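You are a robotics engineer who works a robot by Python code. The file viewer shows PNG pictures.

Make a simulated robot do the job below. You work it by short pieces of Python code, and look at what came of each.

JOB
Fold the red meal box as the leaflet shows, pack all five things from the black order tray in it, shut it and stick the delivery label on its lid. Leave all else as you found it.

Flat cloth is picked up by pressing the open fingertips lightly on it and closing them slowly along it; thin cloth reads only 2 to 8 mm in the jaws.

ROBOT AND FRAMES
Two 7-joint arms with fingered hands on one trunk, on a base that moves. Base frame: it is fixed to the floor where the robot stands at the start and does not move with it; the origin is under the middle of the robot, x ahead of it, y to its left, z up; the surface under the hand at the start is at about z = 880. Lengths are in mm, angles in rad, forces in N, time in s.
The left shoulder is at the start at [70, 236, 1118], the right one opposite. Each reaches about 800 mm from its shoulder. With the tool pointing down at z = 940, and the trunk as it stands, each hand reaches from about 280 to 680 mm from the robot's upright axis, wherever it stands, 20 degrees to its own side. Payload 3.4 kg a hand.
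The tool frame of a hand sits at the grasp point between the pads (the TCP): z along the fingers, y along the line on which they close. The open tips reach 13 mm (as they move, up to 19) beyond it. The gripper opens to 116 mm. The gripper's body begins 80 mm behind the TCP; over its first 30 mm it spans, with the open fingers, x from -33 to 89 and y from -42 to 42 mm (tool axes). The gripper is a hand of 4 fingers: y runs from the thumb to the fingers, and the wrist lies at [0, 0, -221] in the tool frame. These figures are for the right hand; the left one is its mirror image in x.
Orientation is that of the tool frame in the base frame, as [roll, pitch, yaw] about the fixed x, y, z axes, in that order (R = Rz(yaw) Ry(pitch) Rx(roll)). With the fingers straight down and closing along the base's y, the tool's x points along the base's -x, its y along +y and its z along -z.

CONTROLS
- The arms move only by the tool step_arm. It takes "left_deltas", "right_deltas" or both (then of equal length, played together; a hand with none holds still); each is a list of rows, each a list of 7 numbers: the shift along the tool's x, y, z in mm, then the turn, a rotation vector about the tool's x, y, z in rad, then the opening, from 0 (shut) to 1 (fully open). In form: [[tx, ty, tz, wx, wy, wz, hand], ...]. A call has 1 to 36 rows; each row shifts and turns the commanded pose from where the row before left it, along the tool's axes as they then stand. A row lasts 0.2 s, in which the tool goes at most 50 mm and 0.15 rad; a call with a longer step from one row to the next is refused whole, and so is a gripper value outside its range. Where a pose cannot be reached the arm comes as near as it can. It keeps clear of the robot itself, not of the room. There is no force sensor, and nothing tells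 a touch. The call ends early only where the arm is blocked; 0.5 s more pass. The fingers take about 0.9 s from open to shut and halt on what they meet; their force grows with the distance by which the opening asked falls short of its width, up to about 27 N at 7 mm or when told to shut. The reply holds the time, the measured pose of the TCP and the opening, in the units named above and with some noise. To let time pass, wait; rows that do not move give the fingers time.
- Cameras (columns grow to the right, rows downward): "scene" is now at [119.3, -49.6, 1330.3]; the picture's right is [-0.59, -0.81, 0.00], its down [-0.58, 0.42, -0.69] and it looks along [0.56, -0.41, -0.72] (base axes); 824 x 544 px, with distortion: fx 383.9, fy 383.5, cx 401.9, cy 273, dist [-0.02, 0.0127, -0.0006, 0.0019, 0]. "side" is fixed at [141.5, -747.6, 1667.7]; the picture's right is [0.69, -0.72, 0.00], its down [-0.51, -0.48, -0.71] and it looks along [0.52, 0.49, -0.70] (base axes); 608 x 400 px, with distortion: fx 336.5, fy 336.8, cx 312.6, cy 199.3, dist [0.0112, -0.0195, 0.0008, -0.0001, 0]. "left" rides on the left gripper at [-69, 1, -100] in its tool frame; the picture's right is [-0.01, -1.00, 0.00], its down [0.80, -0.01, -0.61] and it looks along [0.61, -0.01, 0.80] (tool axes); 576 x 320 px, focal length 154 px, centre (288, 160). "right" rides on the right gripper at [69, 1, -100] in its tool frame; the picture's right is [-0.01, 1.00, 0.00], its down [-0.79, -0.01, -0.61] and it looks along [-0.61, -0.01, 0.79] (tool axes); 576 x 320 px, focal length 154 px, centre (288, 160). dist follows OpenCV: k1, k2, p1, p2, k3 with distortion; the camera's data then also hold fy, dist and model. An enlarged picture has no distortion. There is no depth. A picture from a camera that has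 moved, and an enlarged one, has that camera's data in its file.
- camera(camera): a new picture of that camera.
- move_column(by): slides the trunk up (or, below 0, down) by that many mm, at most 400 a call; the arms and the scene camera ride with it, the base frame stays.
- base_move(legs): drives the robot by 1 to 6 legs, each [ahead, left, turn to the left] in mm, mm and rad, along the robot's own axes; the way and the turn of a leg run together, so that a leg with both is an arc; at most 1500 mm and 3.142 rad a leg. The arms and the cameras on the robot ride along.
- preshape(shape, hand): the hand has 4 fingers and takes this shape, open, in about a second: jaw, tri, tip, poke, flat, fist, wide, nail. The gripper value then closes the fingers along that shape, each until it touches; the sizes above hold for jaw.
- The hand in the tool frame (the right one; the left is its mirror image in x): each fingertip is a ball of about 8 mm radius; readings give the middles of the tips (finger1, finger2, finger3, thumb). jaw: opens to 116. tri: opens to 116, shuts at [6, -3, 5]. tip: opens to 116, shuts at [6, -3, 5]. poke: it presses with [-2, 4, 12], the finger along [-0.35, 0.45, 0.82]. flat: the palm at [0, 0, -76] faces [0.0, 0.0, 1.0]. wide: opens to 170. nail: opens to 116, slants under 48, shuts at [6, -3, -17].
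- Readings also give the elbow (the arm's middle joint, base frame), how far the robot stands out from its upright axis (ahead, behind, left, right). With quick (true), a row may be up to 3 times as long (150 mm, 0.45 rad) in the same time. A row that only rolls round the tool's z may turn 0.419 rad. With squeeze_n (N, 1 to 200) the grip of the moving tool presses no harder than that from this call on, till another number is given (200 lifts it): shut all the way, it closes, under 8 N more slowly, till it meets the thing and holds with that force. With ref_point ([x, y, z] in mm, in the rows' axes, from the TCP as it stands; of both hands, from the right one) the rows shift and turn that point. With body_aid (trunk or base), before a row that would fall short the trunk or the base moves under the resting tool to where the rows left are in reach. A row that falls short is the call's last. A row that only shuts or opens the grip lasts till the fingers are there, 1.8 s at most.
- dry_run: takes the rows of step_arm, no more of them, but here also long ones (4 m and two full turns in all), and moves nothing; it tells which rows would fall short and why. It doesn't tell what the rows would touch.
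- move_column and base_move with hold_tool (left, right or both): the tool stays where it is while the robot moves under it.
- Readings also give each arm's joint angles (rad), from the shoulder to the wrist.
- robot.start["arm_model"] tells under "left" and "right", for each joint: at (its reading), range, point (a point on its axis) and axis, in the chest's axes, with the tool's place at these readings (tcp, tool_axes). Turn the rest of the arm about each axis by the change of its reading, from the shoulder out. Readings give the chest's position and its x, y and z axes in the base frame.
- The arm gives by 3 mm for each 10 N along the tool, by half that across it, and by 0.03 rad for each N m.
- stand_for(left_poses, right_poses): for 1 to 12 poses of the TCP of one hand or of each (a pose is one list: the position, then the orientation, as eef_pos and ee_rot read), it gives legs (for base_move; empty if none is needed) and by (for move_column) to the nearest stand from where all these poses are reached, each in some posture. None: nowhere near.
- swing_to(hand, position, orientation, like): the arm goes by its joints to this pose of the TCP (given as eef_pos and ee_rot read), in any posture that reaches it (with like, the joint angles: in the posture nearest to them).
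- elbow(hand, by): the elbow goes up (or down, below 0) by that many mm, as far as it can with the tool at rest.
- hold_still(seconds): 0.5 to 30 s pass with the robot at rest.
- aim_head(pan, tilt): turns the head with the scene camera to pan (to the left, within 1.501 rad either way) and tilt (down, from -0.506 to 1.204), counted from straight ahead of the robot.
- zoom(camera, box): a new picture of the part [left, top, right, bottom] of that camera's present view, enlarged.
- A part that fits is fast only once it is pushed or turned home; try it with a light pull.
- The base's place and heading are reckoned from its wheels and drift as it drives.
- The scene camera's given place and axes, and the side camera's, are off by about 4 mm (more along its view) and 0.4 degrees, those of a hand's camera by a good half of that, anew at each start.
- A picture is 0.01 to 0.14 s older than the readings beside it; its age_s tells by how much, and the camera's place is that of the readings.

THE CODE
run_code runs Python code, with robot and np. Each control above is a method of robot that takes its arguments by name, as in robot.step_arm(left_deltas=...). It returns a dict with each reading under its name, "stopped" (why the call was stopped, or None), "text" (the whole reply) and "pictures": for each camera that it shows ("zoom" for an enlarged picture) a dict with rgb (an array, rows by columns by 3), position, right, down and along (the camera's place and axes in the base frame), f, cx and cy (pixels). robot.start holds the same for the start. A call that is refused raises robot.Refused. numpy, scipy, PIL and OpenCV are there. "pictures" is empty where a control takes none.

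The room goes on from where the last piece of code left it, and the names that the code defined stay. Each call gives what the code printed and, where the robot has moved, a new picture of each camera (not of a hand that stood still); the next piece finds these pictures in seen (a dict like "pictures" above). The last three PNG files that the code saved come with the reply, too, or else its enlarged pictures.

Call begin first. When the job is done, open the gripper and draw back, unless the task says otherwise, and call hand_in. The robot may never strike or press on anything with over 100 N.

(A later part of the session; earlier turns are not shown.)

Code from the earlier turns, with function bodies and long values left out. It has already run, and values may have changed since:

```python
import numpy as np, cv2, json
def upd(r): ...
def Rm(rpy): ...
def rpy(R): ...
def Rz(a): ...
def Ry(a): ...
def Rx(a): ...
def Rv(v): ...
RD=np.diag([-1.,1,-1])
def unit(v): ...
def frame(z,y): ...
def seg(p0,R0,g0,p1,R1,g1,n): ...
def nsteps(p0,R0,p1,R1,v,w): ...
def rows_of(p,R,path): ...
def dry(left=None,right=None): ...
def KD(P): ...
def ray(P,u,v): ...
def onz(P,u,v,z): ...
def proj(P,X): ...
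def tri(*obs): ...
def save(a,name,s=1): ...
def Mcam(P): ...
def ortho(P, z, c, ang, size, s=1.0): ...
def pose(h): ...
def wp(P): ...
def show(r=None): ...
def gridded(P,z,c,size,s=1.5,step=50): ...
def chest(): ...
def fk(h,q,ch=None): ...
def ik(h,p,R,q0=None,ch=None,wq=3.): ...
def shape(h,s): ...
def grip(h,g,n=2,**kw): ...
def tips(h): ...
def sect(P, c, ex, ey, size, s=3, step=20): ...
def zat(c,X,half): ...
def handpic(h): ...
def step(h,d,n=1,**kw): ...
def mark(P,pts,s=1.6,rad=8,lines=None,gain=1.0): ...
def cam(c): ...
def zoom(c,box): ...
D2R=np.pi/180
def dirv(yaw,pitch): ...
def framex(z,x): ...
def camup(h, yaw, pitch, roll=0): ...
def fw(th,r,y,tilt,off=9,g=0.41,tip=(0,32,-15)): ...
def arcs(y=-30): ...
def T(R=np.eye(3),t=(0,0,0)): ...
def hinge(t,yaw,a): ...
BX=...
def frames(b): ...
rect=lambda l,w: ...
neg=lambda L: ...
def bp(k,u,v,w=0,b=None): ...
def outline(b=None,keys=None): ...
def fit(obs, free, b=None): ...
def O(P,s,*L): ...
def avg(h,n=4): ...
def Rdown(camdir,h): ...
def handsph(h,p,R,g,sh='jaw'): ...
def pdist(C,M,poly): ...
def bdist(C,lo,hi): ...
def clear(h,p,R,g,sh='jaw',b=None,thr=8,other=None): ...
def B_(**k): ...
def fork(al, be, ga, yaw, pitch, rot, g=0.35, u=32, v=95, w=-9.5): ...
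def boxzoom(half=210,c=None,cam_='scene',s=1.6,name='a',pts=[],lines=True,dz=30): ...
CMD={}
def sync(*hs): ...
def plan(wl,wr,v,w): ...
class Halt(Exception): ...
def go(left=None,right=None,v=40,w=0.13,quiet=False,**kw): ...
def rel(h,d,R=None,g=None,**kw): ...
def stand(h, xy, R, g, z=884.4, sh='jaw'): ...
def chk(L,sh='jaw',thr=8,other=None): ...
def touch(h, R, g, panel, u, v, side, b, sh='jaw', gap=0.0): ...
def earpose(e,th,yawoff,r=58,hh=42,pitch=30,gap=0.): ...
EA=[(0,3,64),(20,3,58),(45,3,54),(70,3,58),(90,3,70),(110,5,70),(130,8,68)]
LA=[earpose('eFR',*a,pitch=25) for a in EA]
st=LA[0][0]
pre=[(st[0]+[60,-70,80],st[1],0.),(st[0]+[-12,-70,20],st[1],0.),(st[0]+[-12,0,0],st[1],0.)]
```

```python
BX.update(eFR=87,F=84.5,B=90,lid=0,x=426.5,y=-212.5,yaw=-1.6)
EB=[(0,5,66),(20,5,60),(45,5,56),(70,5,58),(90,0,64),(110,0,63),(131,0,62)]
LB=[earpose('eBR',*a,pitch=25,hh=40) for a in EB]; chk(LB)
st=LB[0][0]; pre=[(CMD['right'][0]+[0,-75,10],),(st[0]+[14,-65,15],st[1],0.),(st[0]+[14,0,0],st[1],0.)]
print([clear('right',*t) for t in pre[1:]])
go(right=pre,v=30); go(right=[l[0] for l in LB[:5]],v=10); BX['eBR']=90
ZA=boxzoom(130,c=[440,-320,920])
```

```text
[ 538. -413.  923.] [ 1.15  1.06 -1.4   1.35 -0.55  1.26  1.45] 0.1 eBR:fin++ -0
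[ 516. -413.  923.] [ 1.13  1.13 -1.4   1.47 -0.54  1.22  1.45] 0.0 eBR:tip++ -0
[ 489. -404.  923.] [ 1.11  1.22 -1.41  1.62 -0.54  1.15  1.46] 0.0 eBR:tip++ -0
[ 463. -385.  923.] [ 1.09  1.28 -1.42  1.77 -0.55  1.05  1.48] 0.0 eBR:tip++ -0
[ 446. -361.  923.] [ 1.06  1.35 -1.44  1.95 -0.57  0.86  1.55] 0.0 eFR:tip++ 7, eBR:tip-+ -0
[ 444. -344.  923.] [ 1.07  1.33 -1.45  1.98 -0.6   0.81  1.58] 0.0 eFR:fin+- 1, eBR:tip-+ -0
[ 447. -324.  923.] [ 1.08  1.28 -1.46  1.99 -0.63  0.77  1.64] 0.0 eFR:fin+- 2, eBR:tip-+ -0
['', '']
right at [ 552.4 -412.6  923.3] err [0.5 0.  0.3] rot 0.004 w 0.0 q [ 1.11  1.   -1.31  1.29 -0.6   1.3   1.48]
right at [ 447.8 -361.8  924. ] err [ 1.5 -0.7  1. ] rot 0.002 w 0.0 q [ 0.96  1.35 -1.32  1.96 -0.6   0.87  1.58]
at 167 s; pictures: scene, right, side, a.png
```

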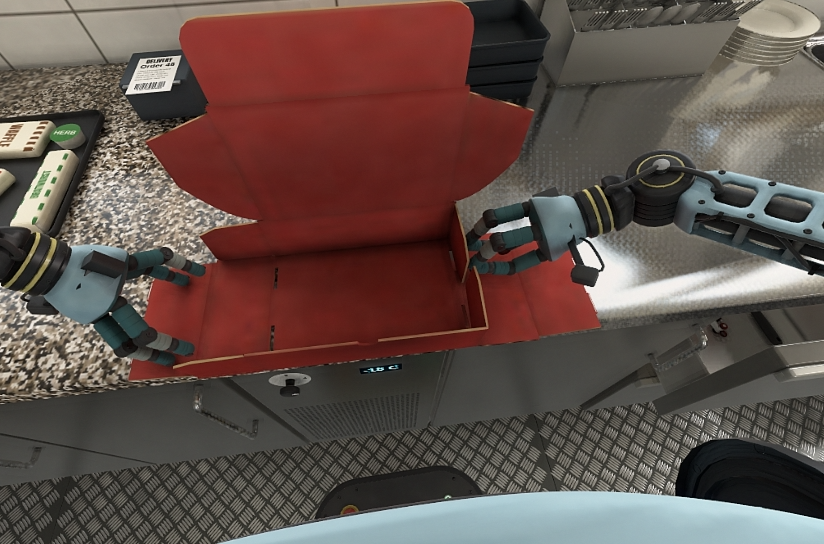

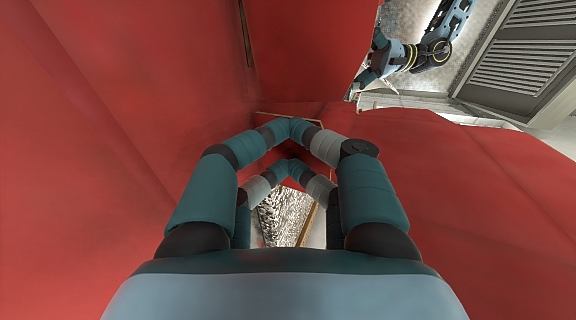

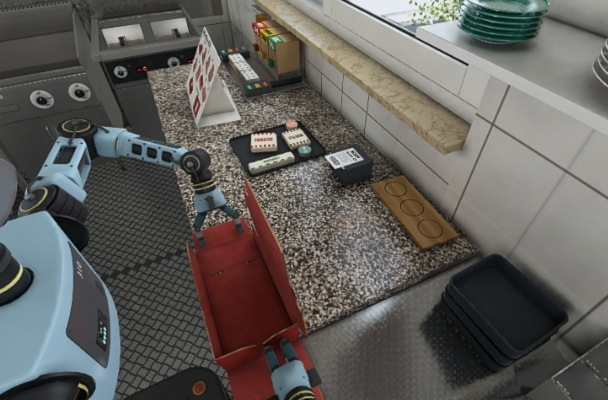

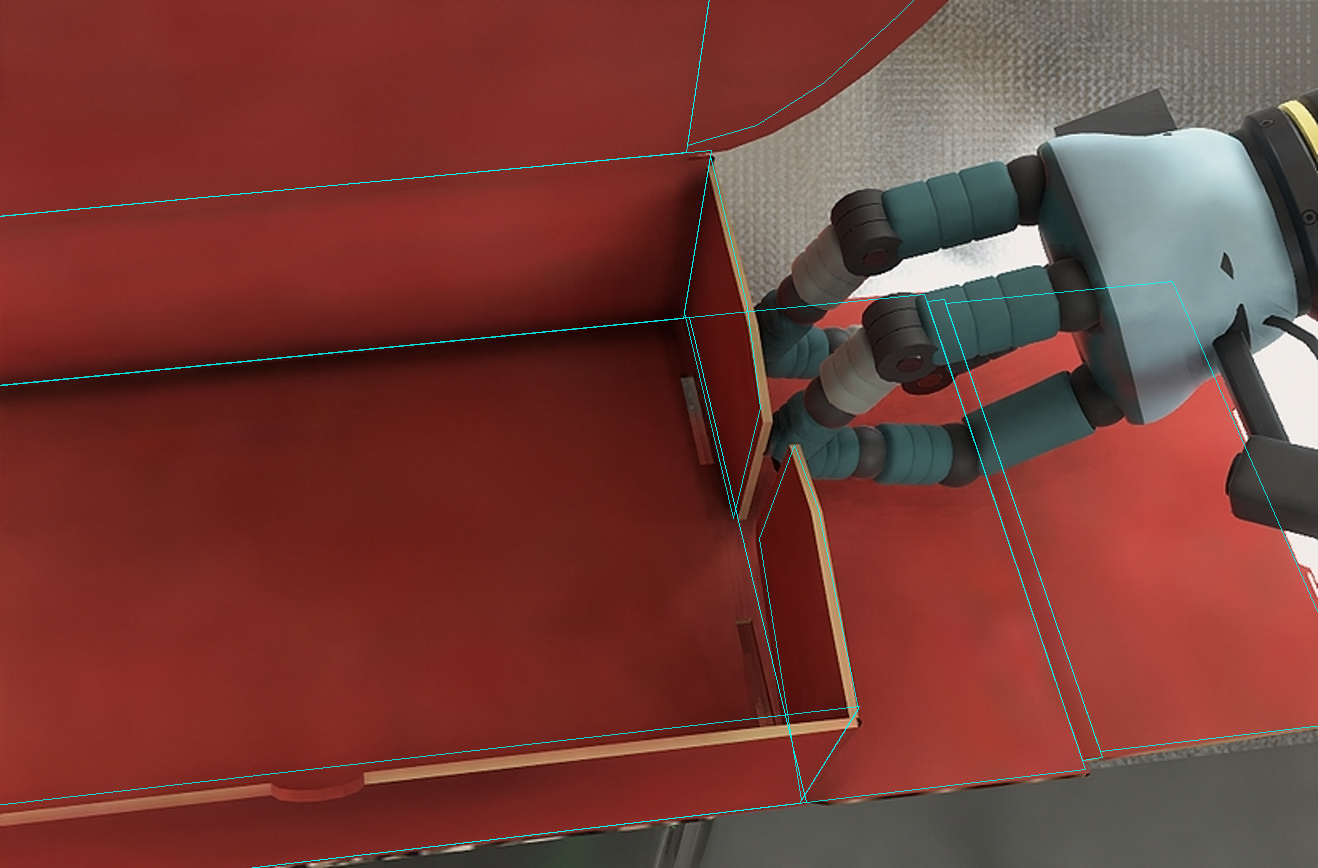

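```python
go(right=[l[0] for l in LB[5:]],v=8); BX['eBR']=131
Z1=boxzoom(110,c=[440,-320,920],name='b',s=1.2)
go(right=[LB[5][0],LB[4][0],(LB[4][0][0]+[0,-55,8],)],v=12); BX['eBR']=90
ZA=boxzoom(110,c=[440,-320,920])
```

```text
right at [ 447.3 -323.6  925.3] err [0.7 0.6 2.3] rot 0.003 w 0.0 q [ 0.98  1.28 -1.34  2.   -0.68  0.78  1.68]
right at [ 447.5 -417.2  933. ] err [ 1.2 -1.1  2. ] rot 0.003 w 0.0 q [ 0.93  1.44 -1.28  1.88 -0.52  1.02  1.48]
at 171 s; pictures: scene, right, side, b.png, a.png
```

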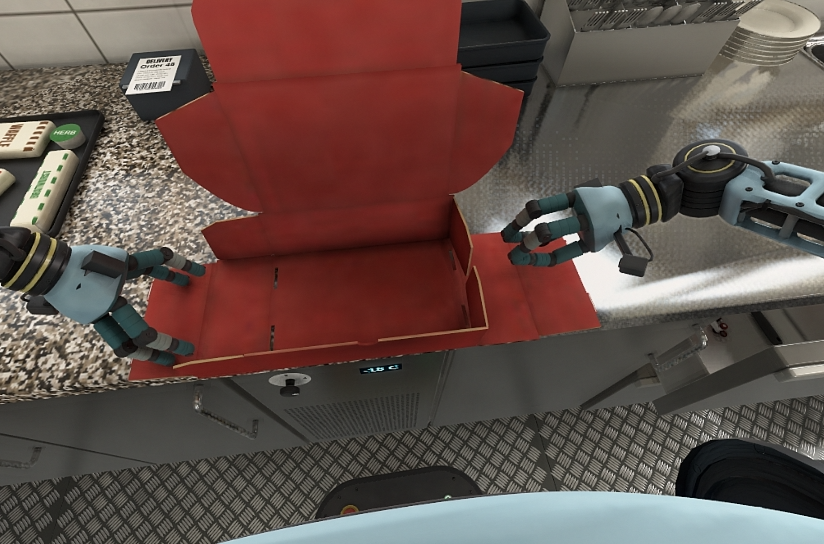

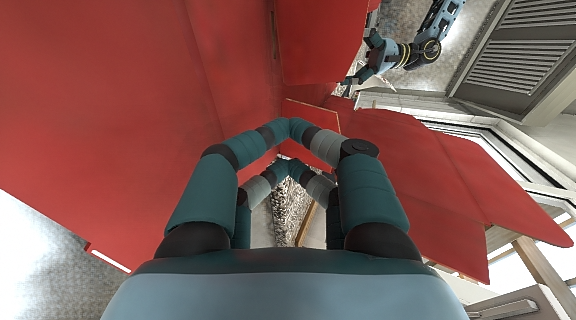

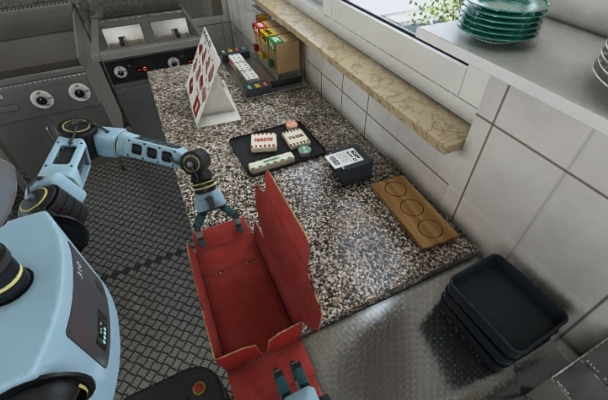

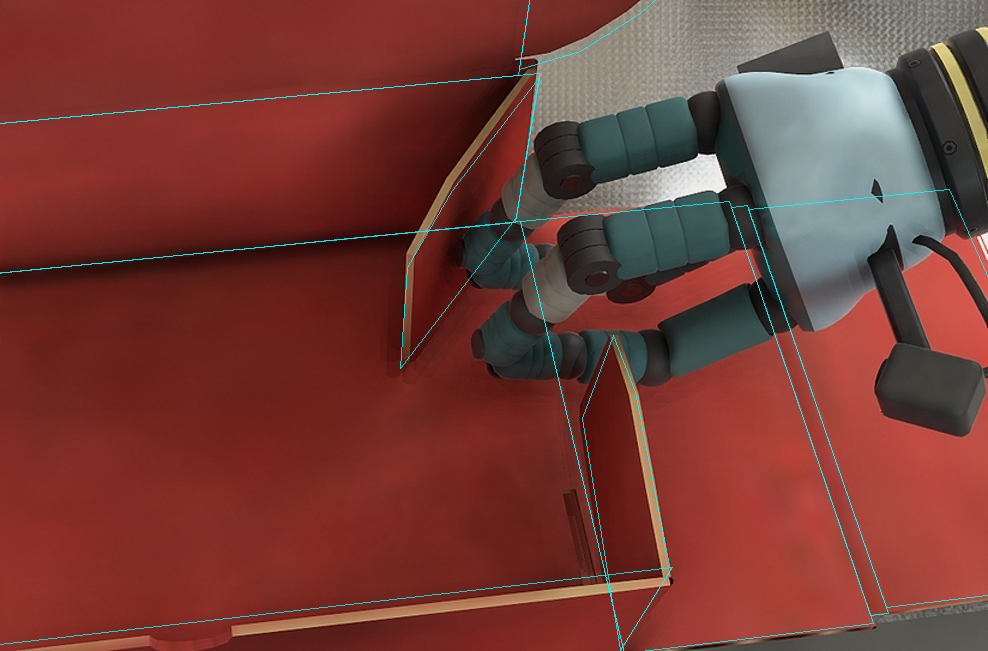

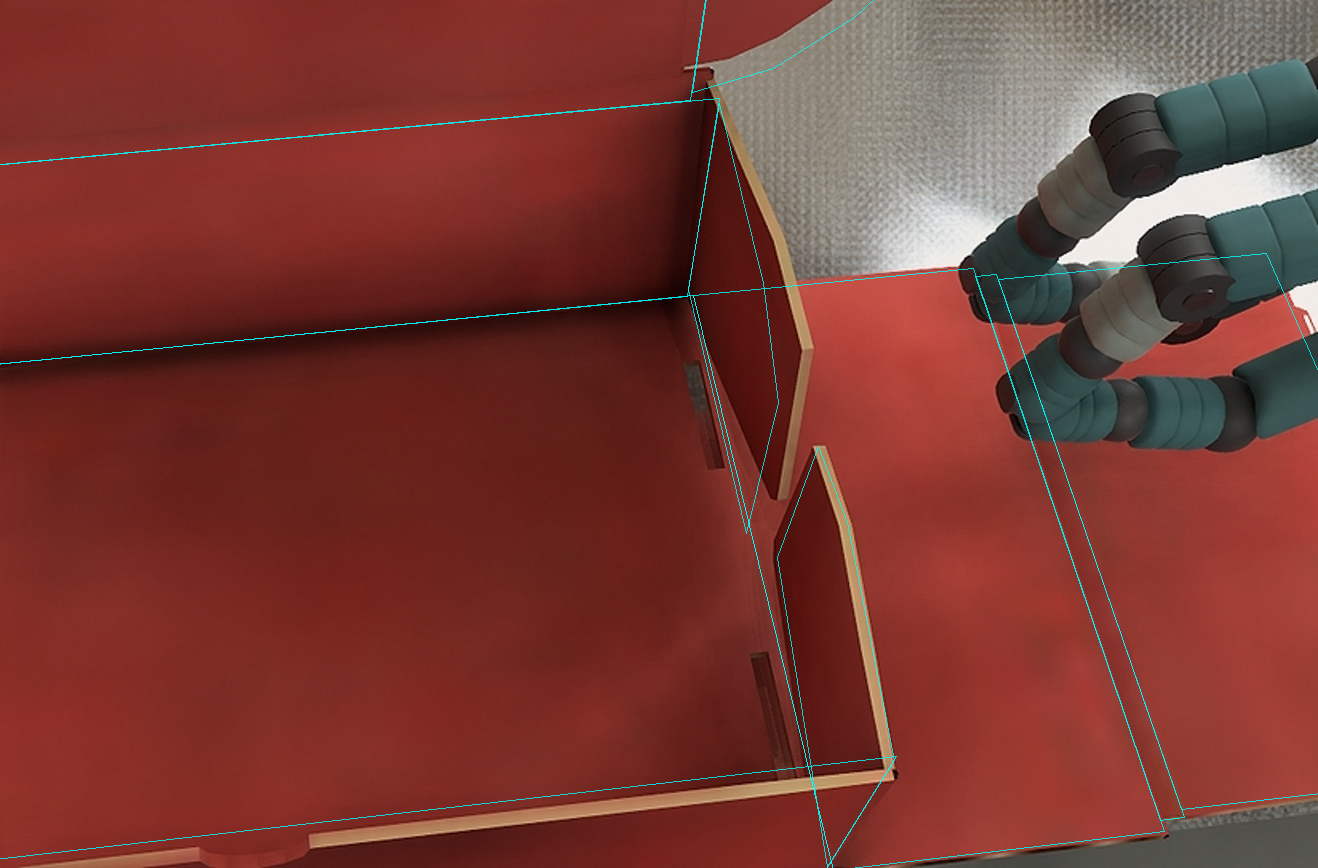

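```python
BX.update(eBR=85,B=83,lid=-2)
pr=np.array([425,-238,897.4]); print(clear('right',pr,RD,0.8,thr=20))
go(right=[(CMD['right'][0]+[-10,-20,90],),([420,-360,1030],RD@Rx(-0.4),0.3),([425,-238,1010],RD,0.8),(pr+[0,0,10],RD,0.8)])
go(right=(pr+[0,0,-6],),v=4)
rel('left',[0,0,30],v=10)
EA=[(0,3,64),(20,3,58),(45,3,54),(70,3,58),(90,3,70),(110,5,70),(133,8,68)]
LA=[earpose('eFL',*a,pitch=25) for a in EA]; chk(LA,other=(pr,RD,0.8))
upd(robot.aim_head(pan=0.15,tilt=1.0))
ZA=boxzoom(150,c=[430,-110,920])
```

```text
base:tip++ 0, granite:tip++ 2
right at [ 424.5 -236.6  908.6] err [-0.5  1.4  1.2] rot 0.006 w 93.0 q [ 2.03  0.3  -2.07  1.93 -1.24  1.11  3.  ]
right at [ 425.7 -237.   895.3] err [0.7 1.  3.9] rot 0.003 w 92.8 q [ 2.03  0.27 -2.13  1.92 -1.25  1.05  3.01]
left at [428.7  26.9 928.5] err [-1.3 -1.7 -1.2] rot 0.009 w 101.0 q [ 1.93  1.49 -2.06  2.11 -1.12  1.14  0.48]
[309. -14. 922.] [ 1.63  1.93 -2.15  2.32 -0.69  0.99  1.42] 0.1 eFL:fin++ -0
[332. -14. 924.] [ 1.66  1.84 -2.15  2.26 -0.65  0.97  1.43] 0.0 eFL:tip++ -0
[358. -22. 927.] [ 1.69  1.73 -2.15  2.21 -0.59  0.93  1.44] 0.0 eFL:tip++ -0
[386. -40. 929.] [ 1.7   1.59 -2.15  2.15 -0.53  0.85  1.45] 0.0 eFL:tip++ -0
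[408. -63. 932.] [ 1.69  1.46 -2.13  2.11 -0.48  0.78  1.46] 0.0 eFL:tip-+ -0
[412. -82. 932.] [ 1.69  1.42 -2.13  2.15 -0.48  0.68  1.5 ] 0.0 eFL:tip-+ -0
[ 406. -106.  931.] [ 1.68  1.4  -2.15  2.24 -0.52  0.53  1.56] 0.0 eFL:tip-+ -0
at 179 s; pictures: scene, right, left, side, a.png
```

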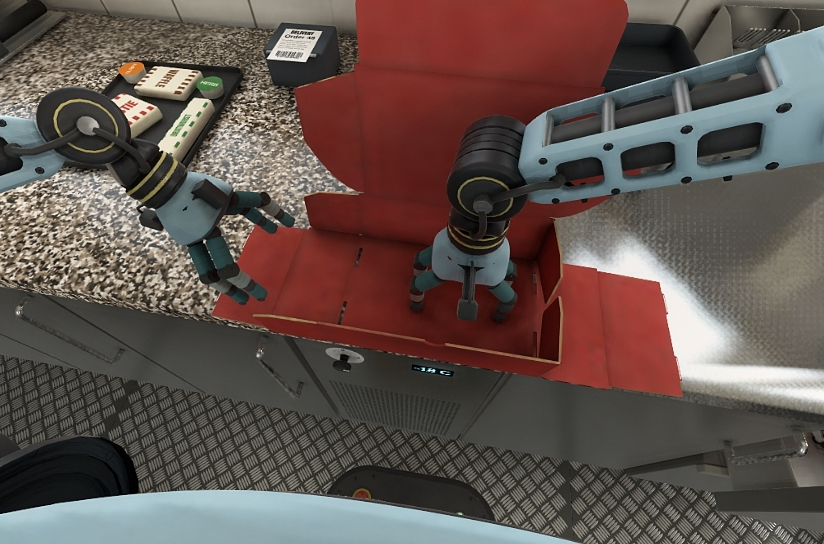

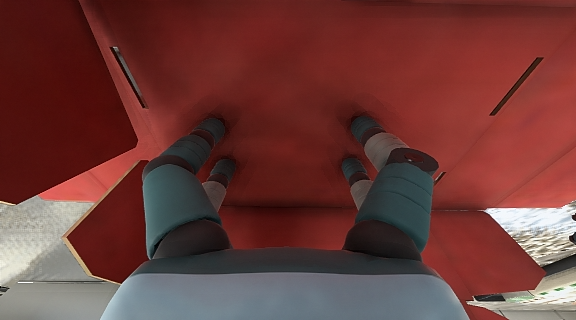

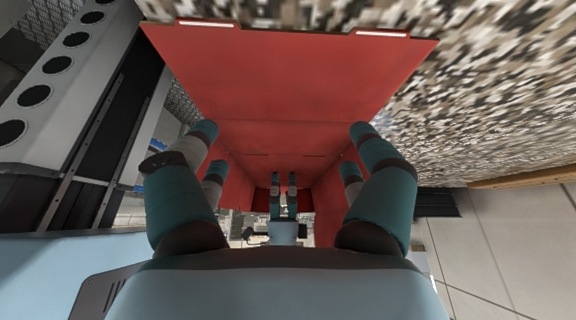

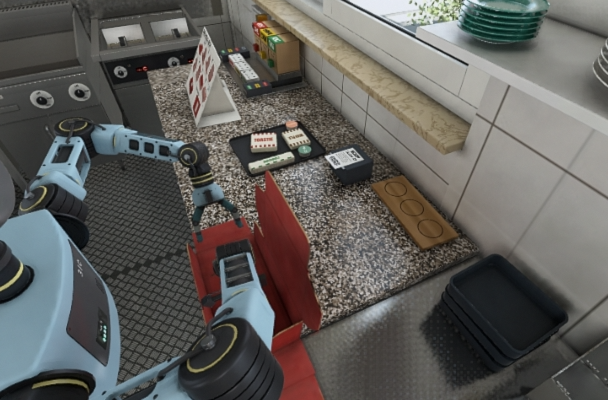

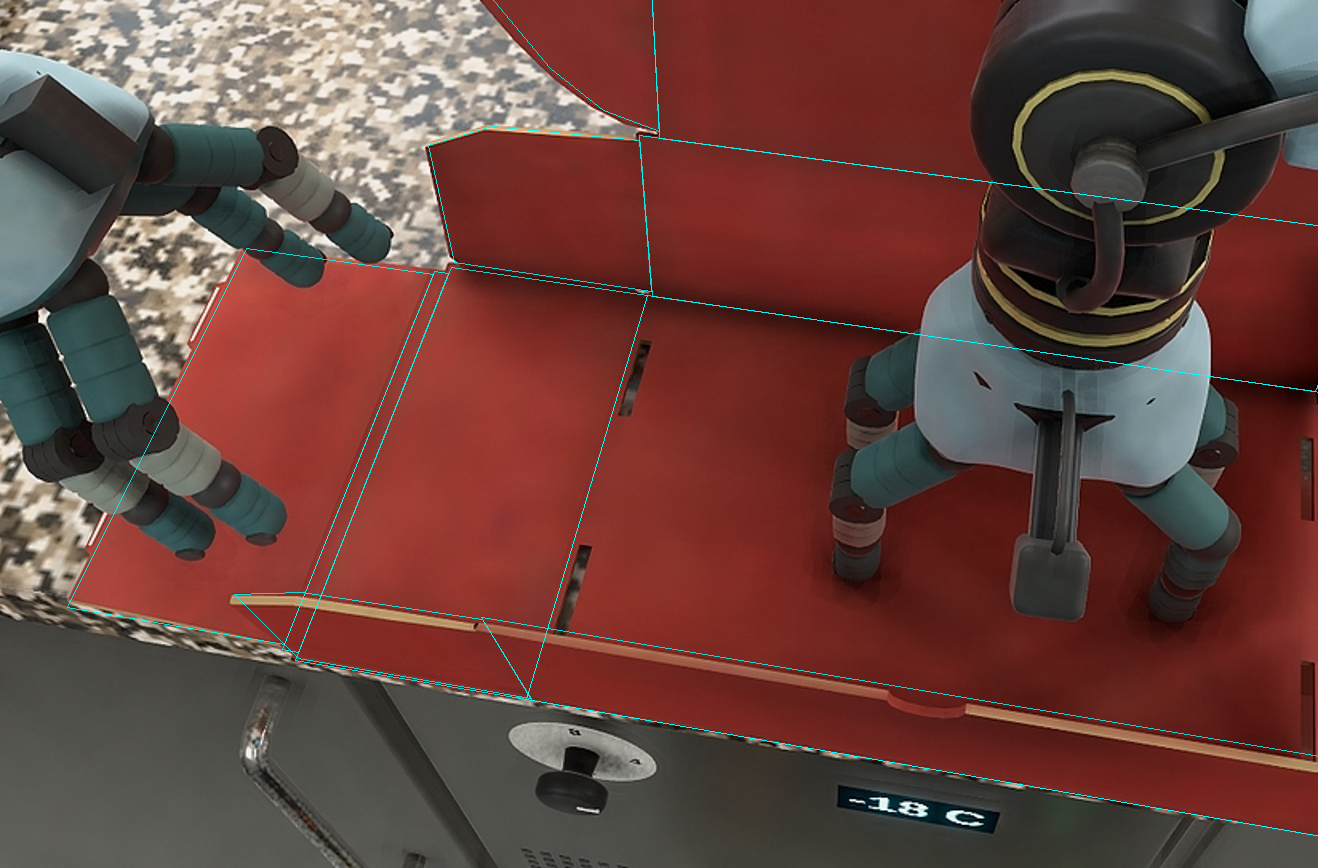

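```python
st=LA[0][0]; pre=[(CMD['left'][0]+[-10,40,35],None,0.),(st[0]+[60,75,45],st[1],0.),(st[0]+[-12,70,20],st[1],0.),(st[0]+[-12,0,0],st[1],0.)]
print([clear('left',t[0],t[1] if t[1] is not None else CMD['left'][1],0) for t in pre])
go(left=pre,v=30); go(left=[l[0] for l in LA],v=10); BX['eFL']=133
Z1=boxzoom(110,c=[410,-90,920],name='b',s=1.2)
go(left=[LA[5][0],LA[4][0],(LA[4][0][0]+[0,50,5],)],v=12); BX['eFL']=88
ZA=boxzoom(110,c=[410,-90,920])
```

```text
['', '', '', '']
left at [295.2 -16.1 920.5] err [-1.4 -2.  -1.3] rot 0.008 w 0.2 q [ 1.65  2.01 -2.18  2.37 -0.74  1.01  1.43]
left at [ 405.2 -106.9  930.6] err [-1.1 -0.5 -0.8] rot 0.004 w 0.2 q [ 1.68  1.41 -2.16  2.24 -0.51  0.52  1.54]
left at [406.2 -13.9 935.8] err [-2.1 -0.9 -0.7] rot 0.004 w 0.2 q [ 1.67  1.58 -2.06  2.05 -0.49  0.96  1.44]
at 191 s; pictures: scene, left, side, b.png, a.png
```

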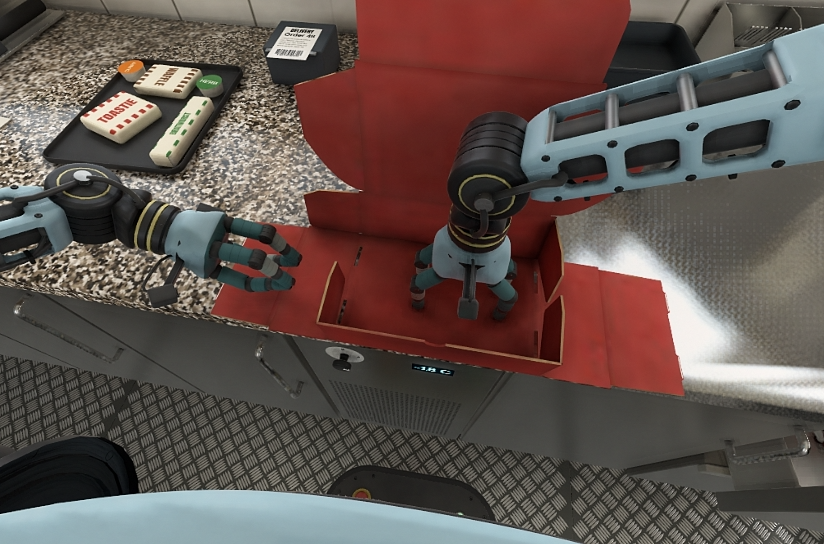

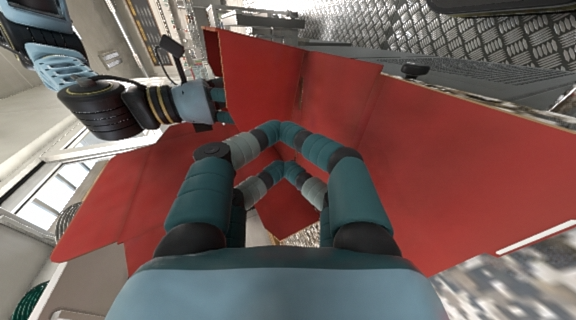

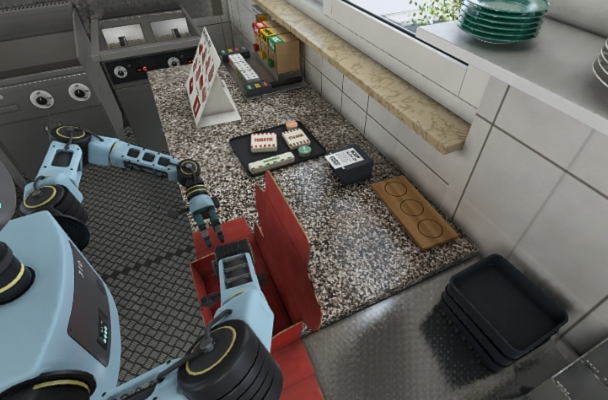

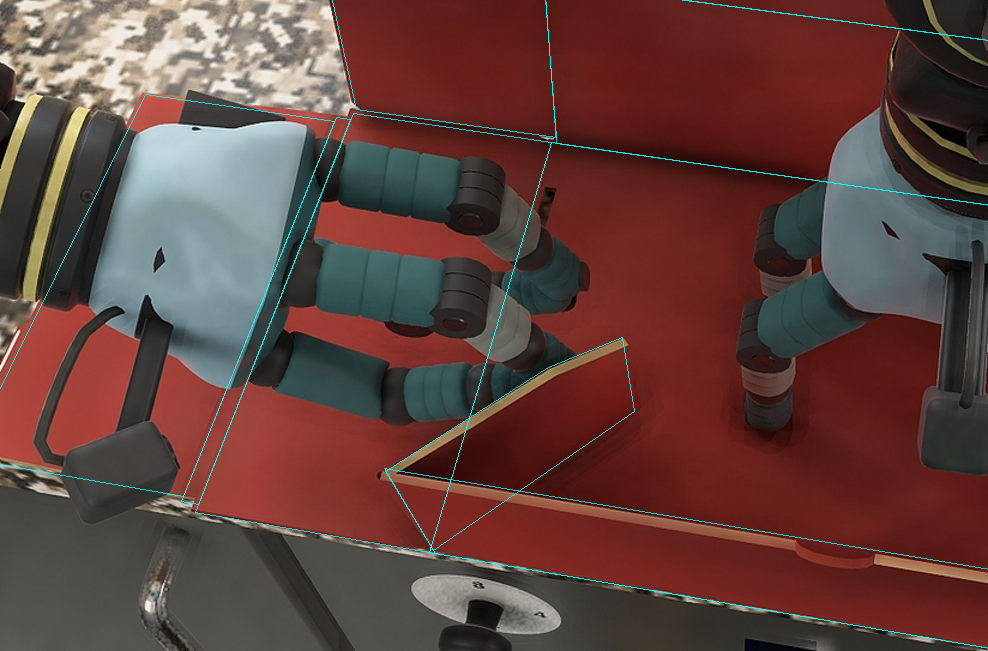

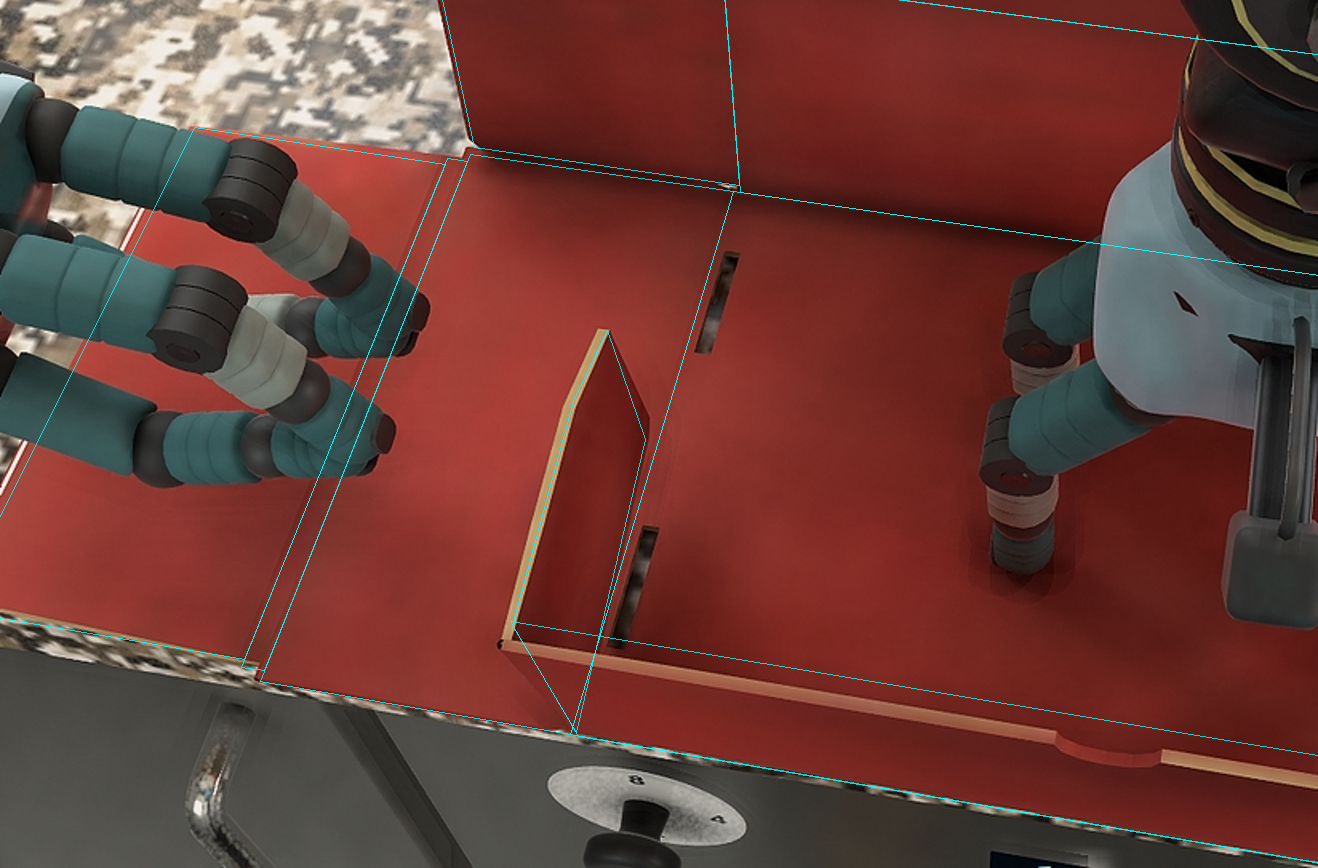

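```python
BX.update(F=82.5)
EB=[(0,5,66),(20,5,60),(45,5,56),(70,5,58),(90,0,64),(110,0,63),(135,0,62)]
bb=BX['B']; LB=[]
for a in EB:
    BX['B']=bb if a[0]==0 else 89; LB.append(earpose('eBL',*a,pitch=25,hh=40))
BX['B']=bb; chk(LB,other=(pr,RD,0.8))
st=LB[0][0]; pre=[(CMD['left'][0]+[0,75,12],),(st[0]+[14,65,18],st[1],0.),(st[0]+[14,0,2],st[1],0.)]
print([clear('left',*t) for t in pre[1:]])
go(left=pre,v=30); go(left=[l[0] for l in LB],v=10); BX['eBL']=135
Z1=boxzoom(110,c=[450,-90,920],name='b',s=1.2)
go(left=[LB[5][0],LB[4][0],(LB[4][0][0]+[0,55,8],)],v=12); BX['eBL']=88
ZA=boxzoom(110,c=[450,-90,920])
```

```text
[557. -19. 919.] [ 1.49  0.92 -1.91  1.2  -0.26  1.28  1.27] 0.1 eBL:fin-+ -0
[528. -18. 923.] [ 1.52  1.03 -1.92  1.38 -0.29  1.21  1.29] 0.0 eBL:tip-+ -0
[500. -24. 923.] [ 1.53  1.13 -1.94  1.54 -0.32  1.15  1.31] 0.0 eBL:tip-+ -0
[473. -43. 924.] [ 1.55  1.19 -1.95  1.7  -0.36  1.05  1.35] 0.0 eBL:tip-+ -0
[455. -65. 924.] [ 1.55  1.27 -1.97  1.88 -0.4   0.87  1.42] 0.0 eBL:tip++ -0
[452. -82. 924.] [ 1.55  1.25 -1.97  1.92 -0.4   0.82  1.44] 0.0 eFL:fin-- 3, eBL:tip++ -0
[ 455. -106.  924.] [ 1.55  1.19 -1.97  1.93 -0.4   0.75  1.46] 0.0 eFL:fin-- 4, eBL:tip++ -0
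['', '']
left at [569.3 -20.6 919.2] err [-1.3 -1.5 -1.6] rot 0.008 w 0.2 q [ 1.52  0.87 -1.99  1.13 -0.18  1.29  1.22]
left at [ 452.6 -107.9  922.1] err [-1.9 -1.6 -2. ] rot 0.005 w 0.2 q [ 1.61  1.2  -2.04  1.95 -0.37  0.74  1.43]
left at [452.  -13.  931.2] err [-3.3 -2.7 -0.9] rot 0.005 w 0.2 q [ 1.61  1.39 -2.01  1.83 -0.39  1.03  1.36]
at 200 s; pictures: scene, left, side, b.png, a.png
```

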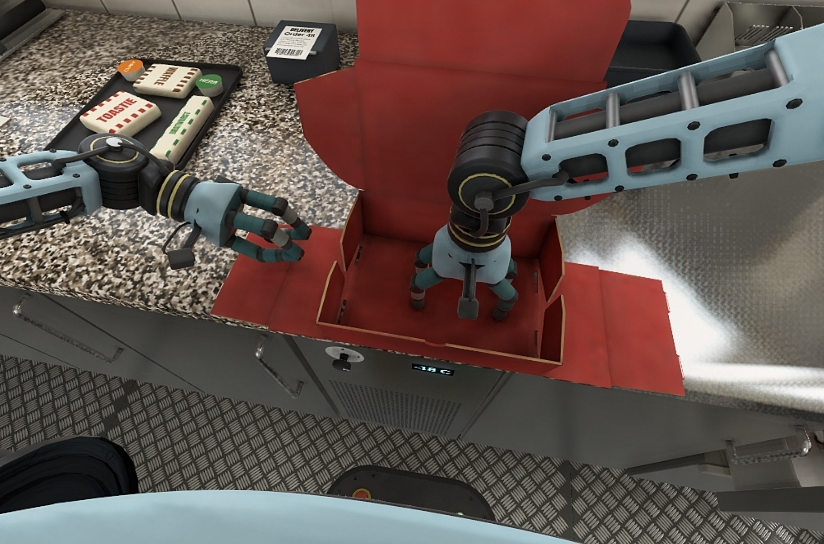

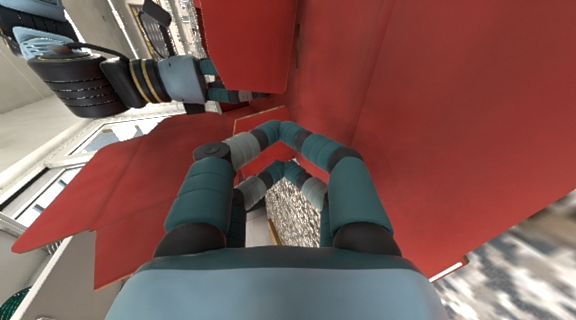

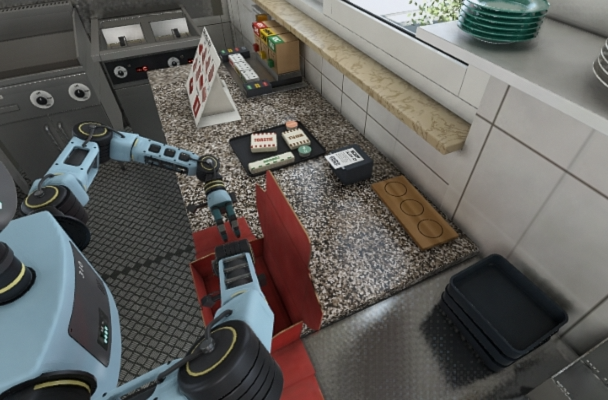

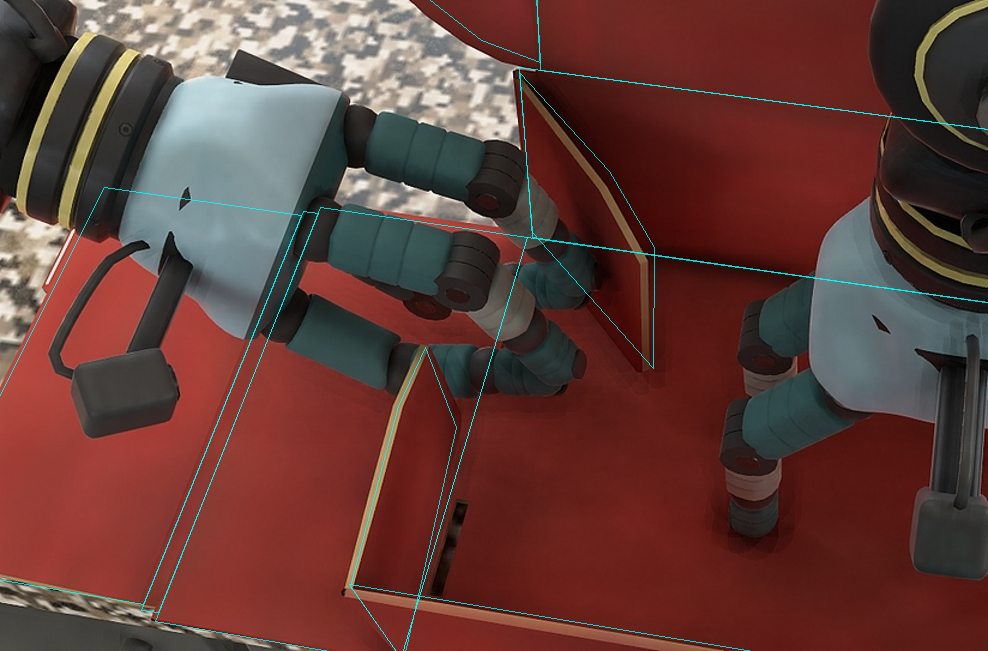

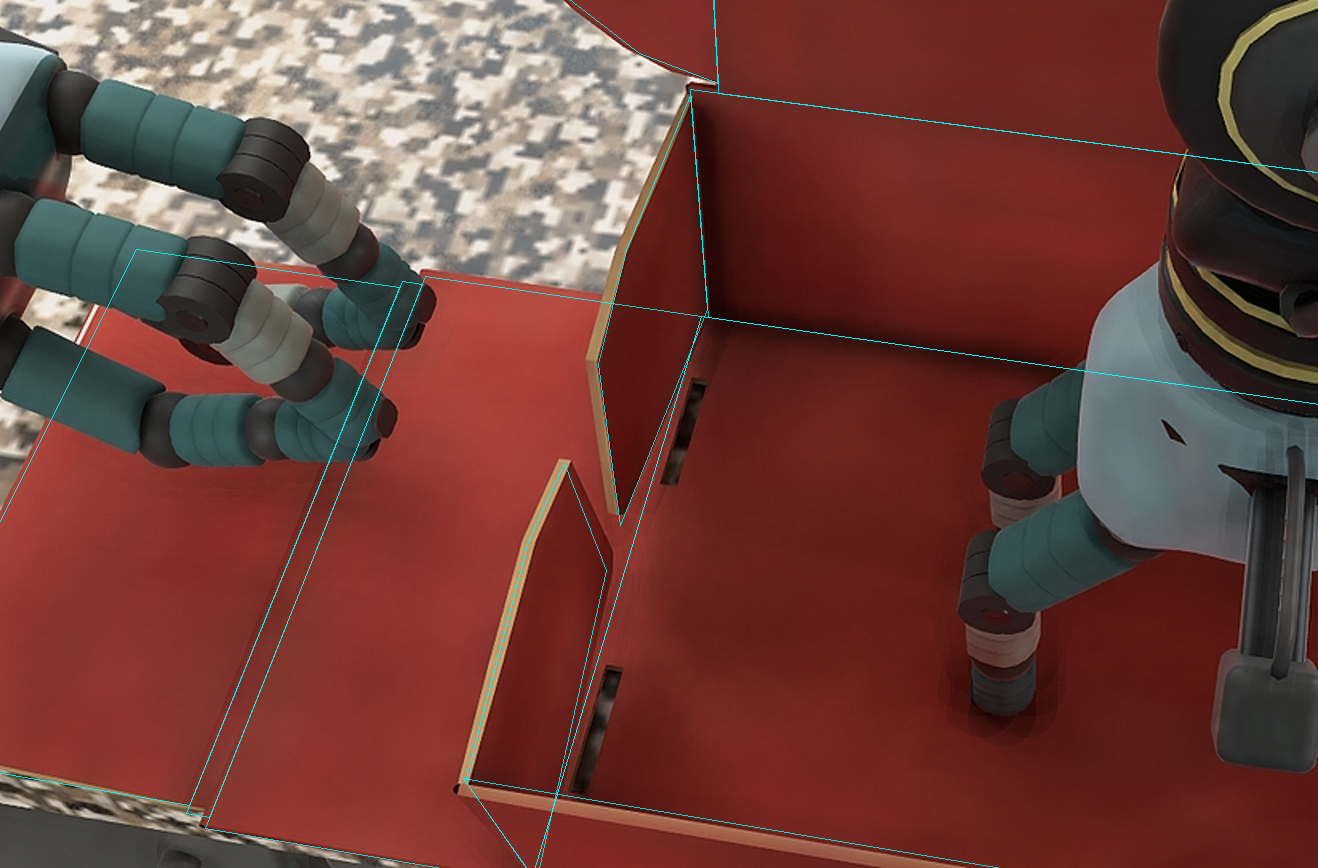

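```python
BX.update(eBL=87,eFL=87)
RLv=Rdown(90,'left'); pl=np.array([428,-168,897.4]); print(clear('left',pl,RLv,0.65,thr=20))
Rs=lambda pitch,h='right': Rz(BX['yaw']*D2R)@frame(dirv(90 if h=='right' else -90,pitch),dirv(90 if h=='right' else -90,pitch-90))
go(right=[([425,-238,1000],RD,0.5),([425,-400,1040],Rs(60),0.4),([420,-560,960],Rs(25),0.4)])
go(left=[(CMD['left'][0]+[-10,10,90],),([428,-60,1030],framex(dirv(-90,65),[0,-1,0]),0.4),([428,-168,1010],RLv,0.65),(pl+[0,0,10],RLv,0.65)])
go(left=(pl+[0,0,-6],),v=4)
upd(robot.aim_head(pan=-0.25,tilt=0.95))
ZA=boxzoom(160,c=[430,-350,920])
def sfork(s,al,t1,t2,pitch,g=0.4,u=45,w=-11.5):
    h='right' if s=='R' else 'left'; b=B_(**{'s'+s:al,'t'+s:t1,'i'+s:t2}); R=Rs(pitch,h)
    return (bp('i'+s,u,0,w,b)-R@np.array([0,-(8+58*g),5]),R,g),b,h
SA=[(0,0,0,20,.4,45,-16),(8,2,2,26),(20,4,4,36),(35,6,6,48),(50,7,7,58),(65,7,7,68),(80,7,7,76),(90,8,8,80)]
LS=[sfork('R',*a) for a in SA]; chk(LS,other=(pl,RLv,0.65),thr=12)
```

```text
base:tip++ 0, granite:tip++ 2
right at [ 421.  -558.2  962.1] err [1.  1.8 2.1] rot 0.006 w 45.8 q [ 1.89  1.65 -2.15  1.61 -0.46  1.46  1.34]
left at [ 428.1 -169.2  906.4] err [ 0.1 -1.2 -1. ] rot 0.003 w 74.9 q [ 1.94  0.43 -1.99  1.98 -1.35  1.2   1.45]
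left at [ 427.5 -169.   895.1] err [-0.5 -1.   3.7] rot 0.003 w 74.4 q [ 1.92  0.42 -2.01  1.98 -1.38  1.18  1.45]
[ 419. -472.  898.] [ 1.72  1.49 -2.29  1.74 -0.25  1.15  1.1 ] 0.0 iR:fin+- 4, steel:fin+- 8
[ 419. -470.  924.] [ 1.8   1.58 -2.2   1.85 -0.46  1.13  1.34] 0.0 iR:tip+- 2
[ 420. -459.  953.] [ 1.88  1.62 -2.08  2.   -0.71  1.14  1.67] 0.0 iR:tip-- 2
[ 420. -436.  984.] [ 1.99  1.56 -1.99  2.12 -0.92  1.19  2.03] 0.0 iR:tip+- 2
[ 421. -408. 1007.] [ 2.07  1.41 -1.94  2.18 -1.03  1.24  2.31] 0.0 iR:tip-- 2
[ 422. -375. 1021.] [ 2.14  1.18 -1.92  2.19 -1.08  1.28  2.54] 0.0 iR:tip+- 2
[ 423. -339. 1028.] [ 2.17  0.95 -1.9   2.14 -1.09  1.31  2.71] 0.0 iR:tip+- 2
[ 424. -313. 1028.] [ 2.18  0.8  -1.89  2.09 -1.09  1.32  2.8 ] 0.0 iR:tip+- 2
at 212 s; pictures: scene, right, left, side, a.png
```

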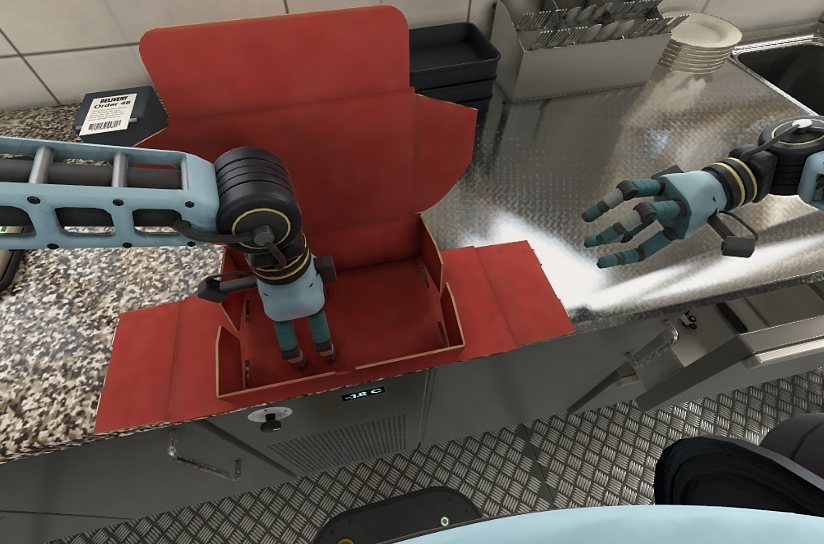

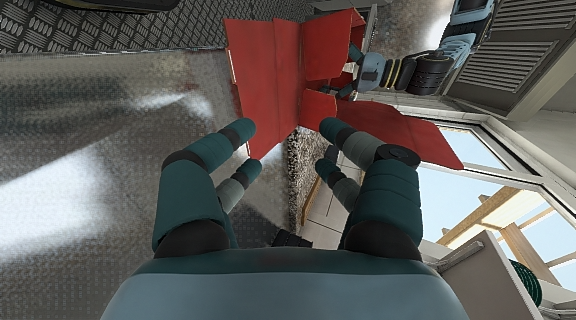

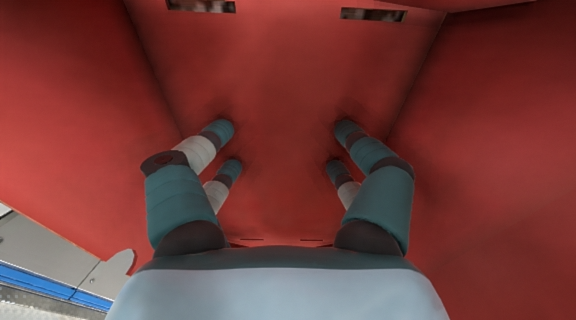

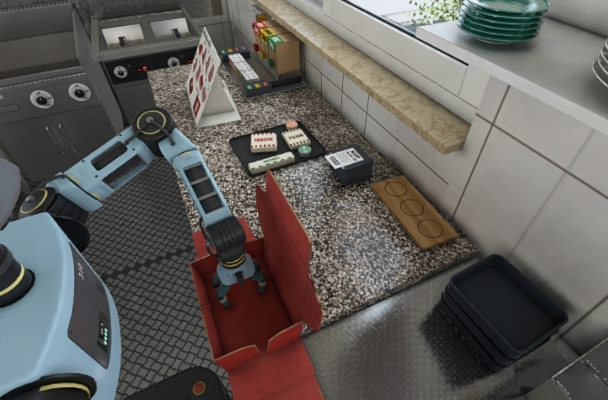

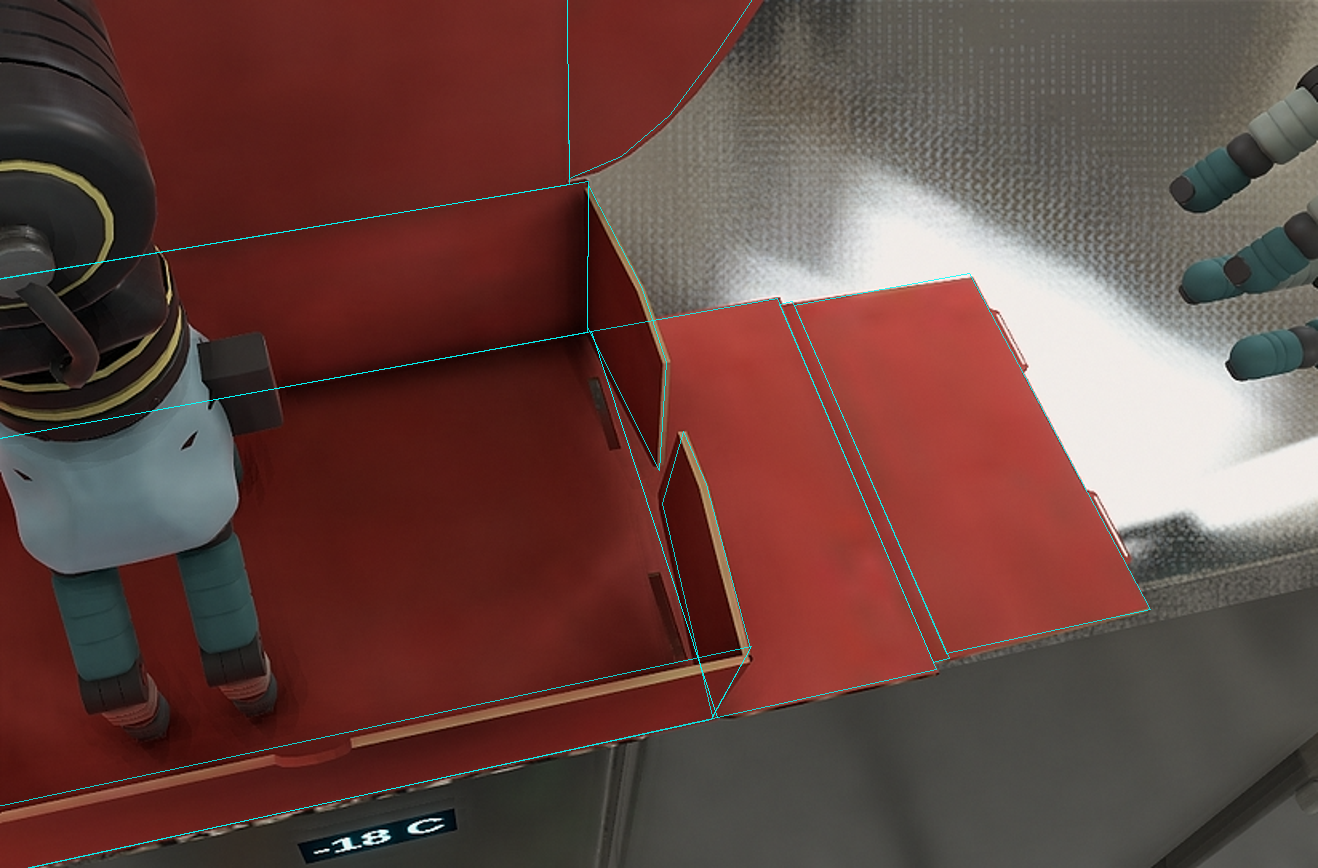

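```python
st=LS[0][0]
go(right=[(st[0]+[-2,-75,8],st[1],0.4),(st[0]+[-2,-72,0],)],v=20); go(right=st,v=12); print(tips('right'))
go(right=[l[0] for l in LS[1:6]],v=10); BX.update(sR=65,tR=7,iR=7)
ZA=boxzoom(130,c=[430,-370,950])
```

```text
right at [ 419.4 -543.4  900.1] err [2.1 1.  2.1] rot 0.005 w 45.8 q [ 1.74  1.52 -2.3   1.52 -0.25  1.37  1.04]
right at [ 420.  -473.   899.5] err [ 0.8 -0.6  1.5] rot 0.005 w 45.8 q [ 1.71  1.5  -2.27  1.75 -0.26  1.15  1.11]
[[ 401.297 -458.033  926.584]
 [ 440.011 -457.942  926.528]
 [ 439.09  -479.121  868.475]
 [ 401.49  -478.633  868.738]]
right at [ 423.  -375.  1024.2] err [ 1.  -0.3  2.9] rot 0.002 w 47.0 q [ 2.05  1.2  -1.81  2.2  -1.1   1.31  2.56]
at 220 s; pictures: scene, right, side, a.png
```

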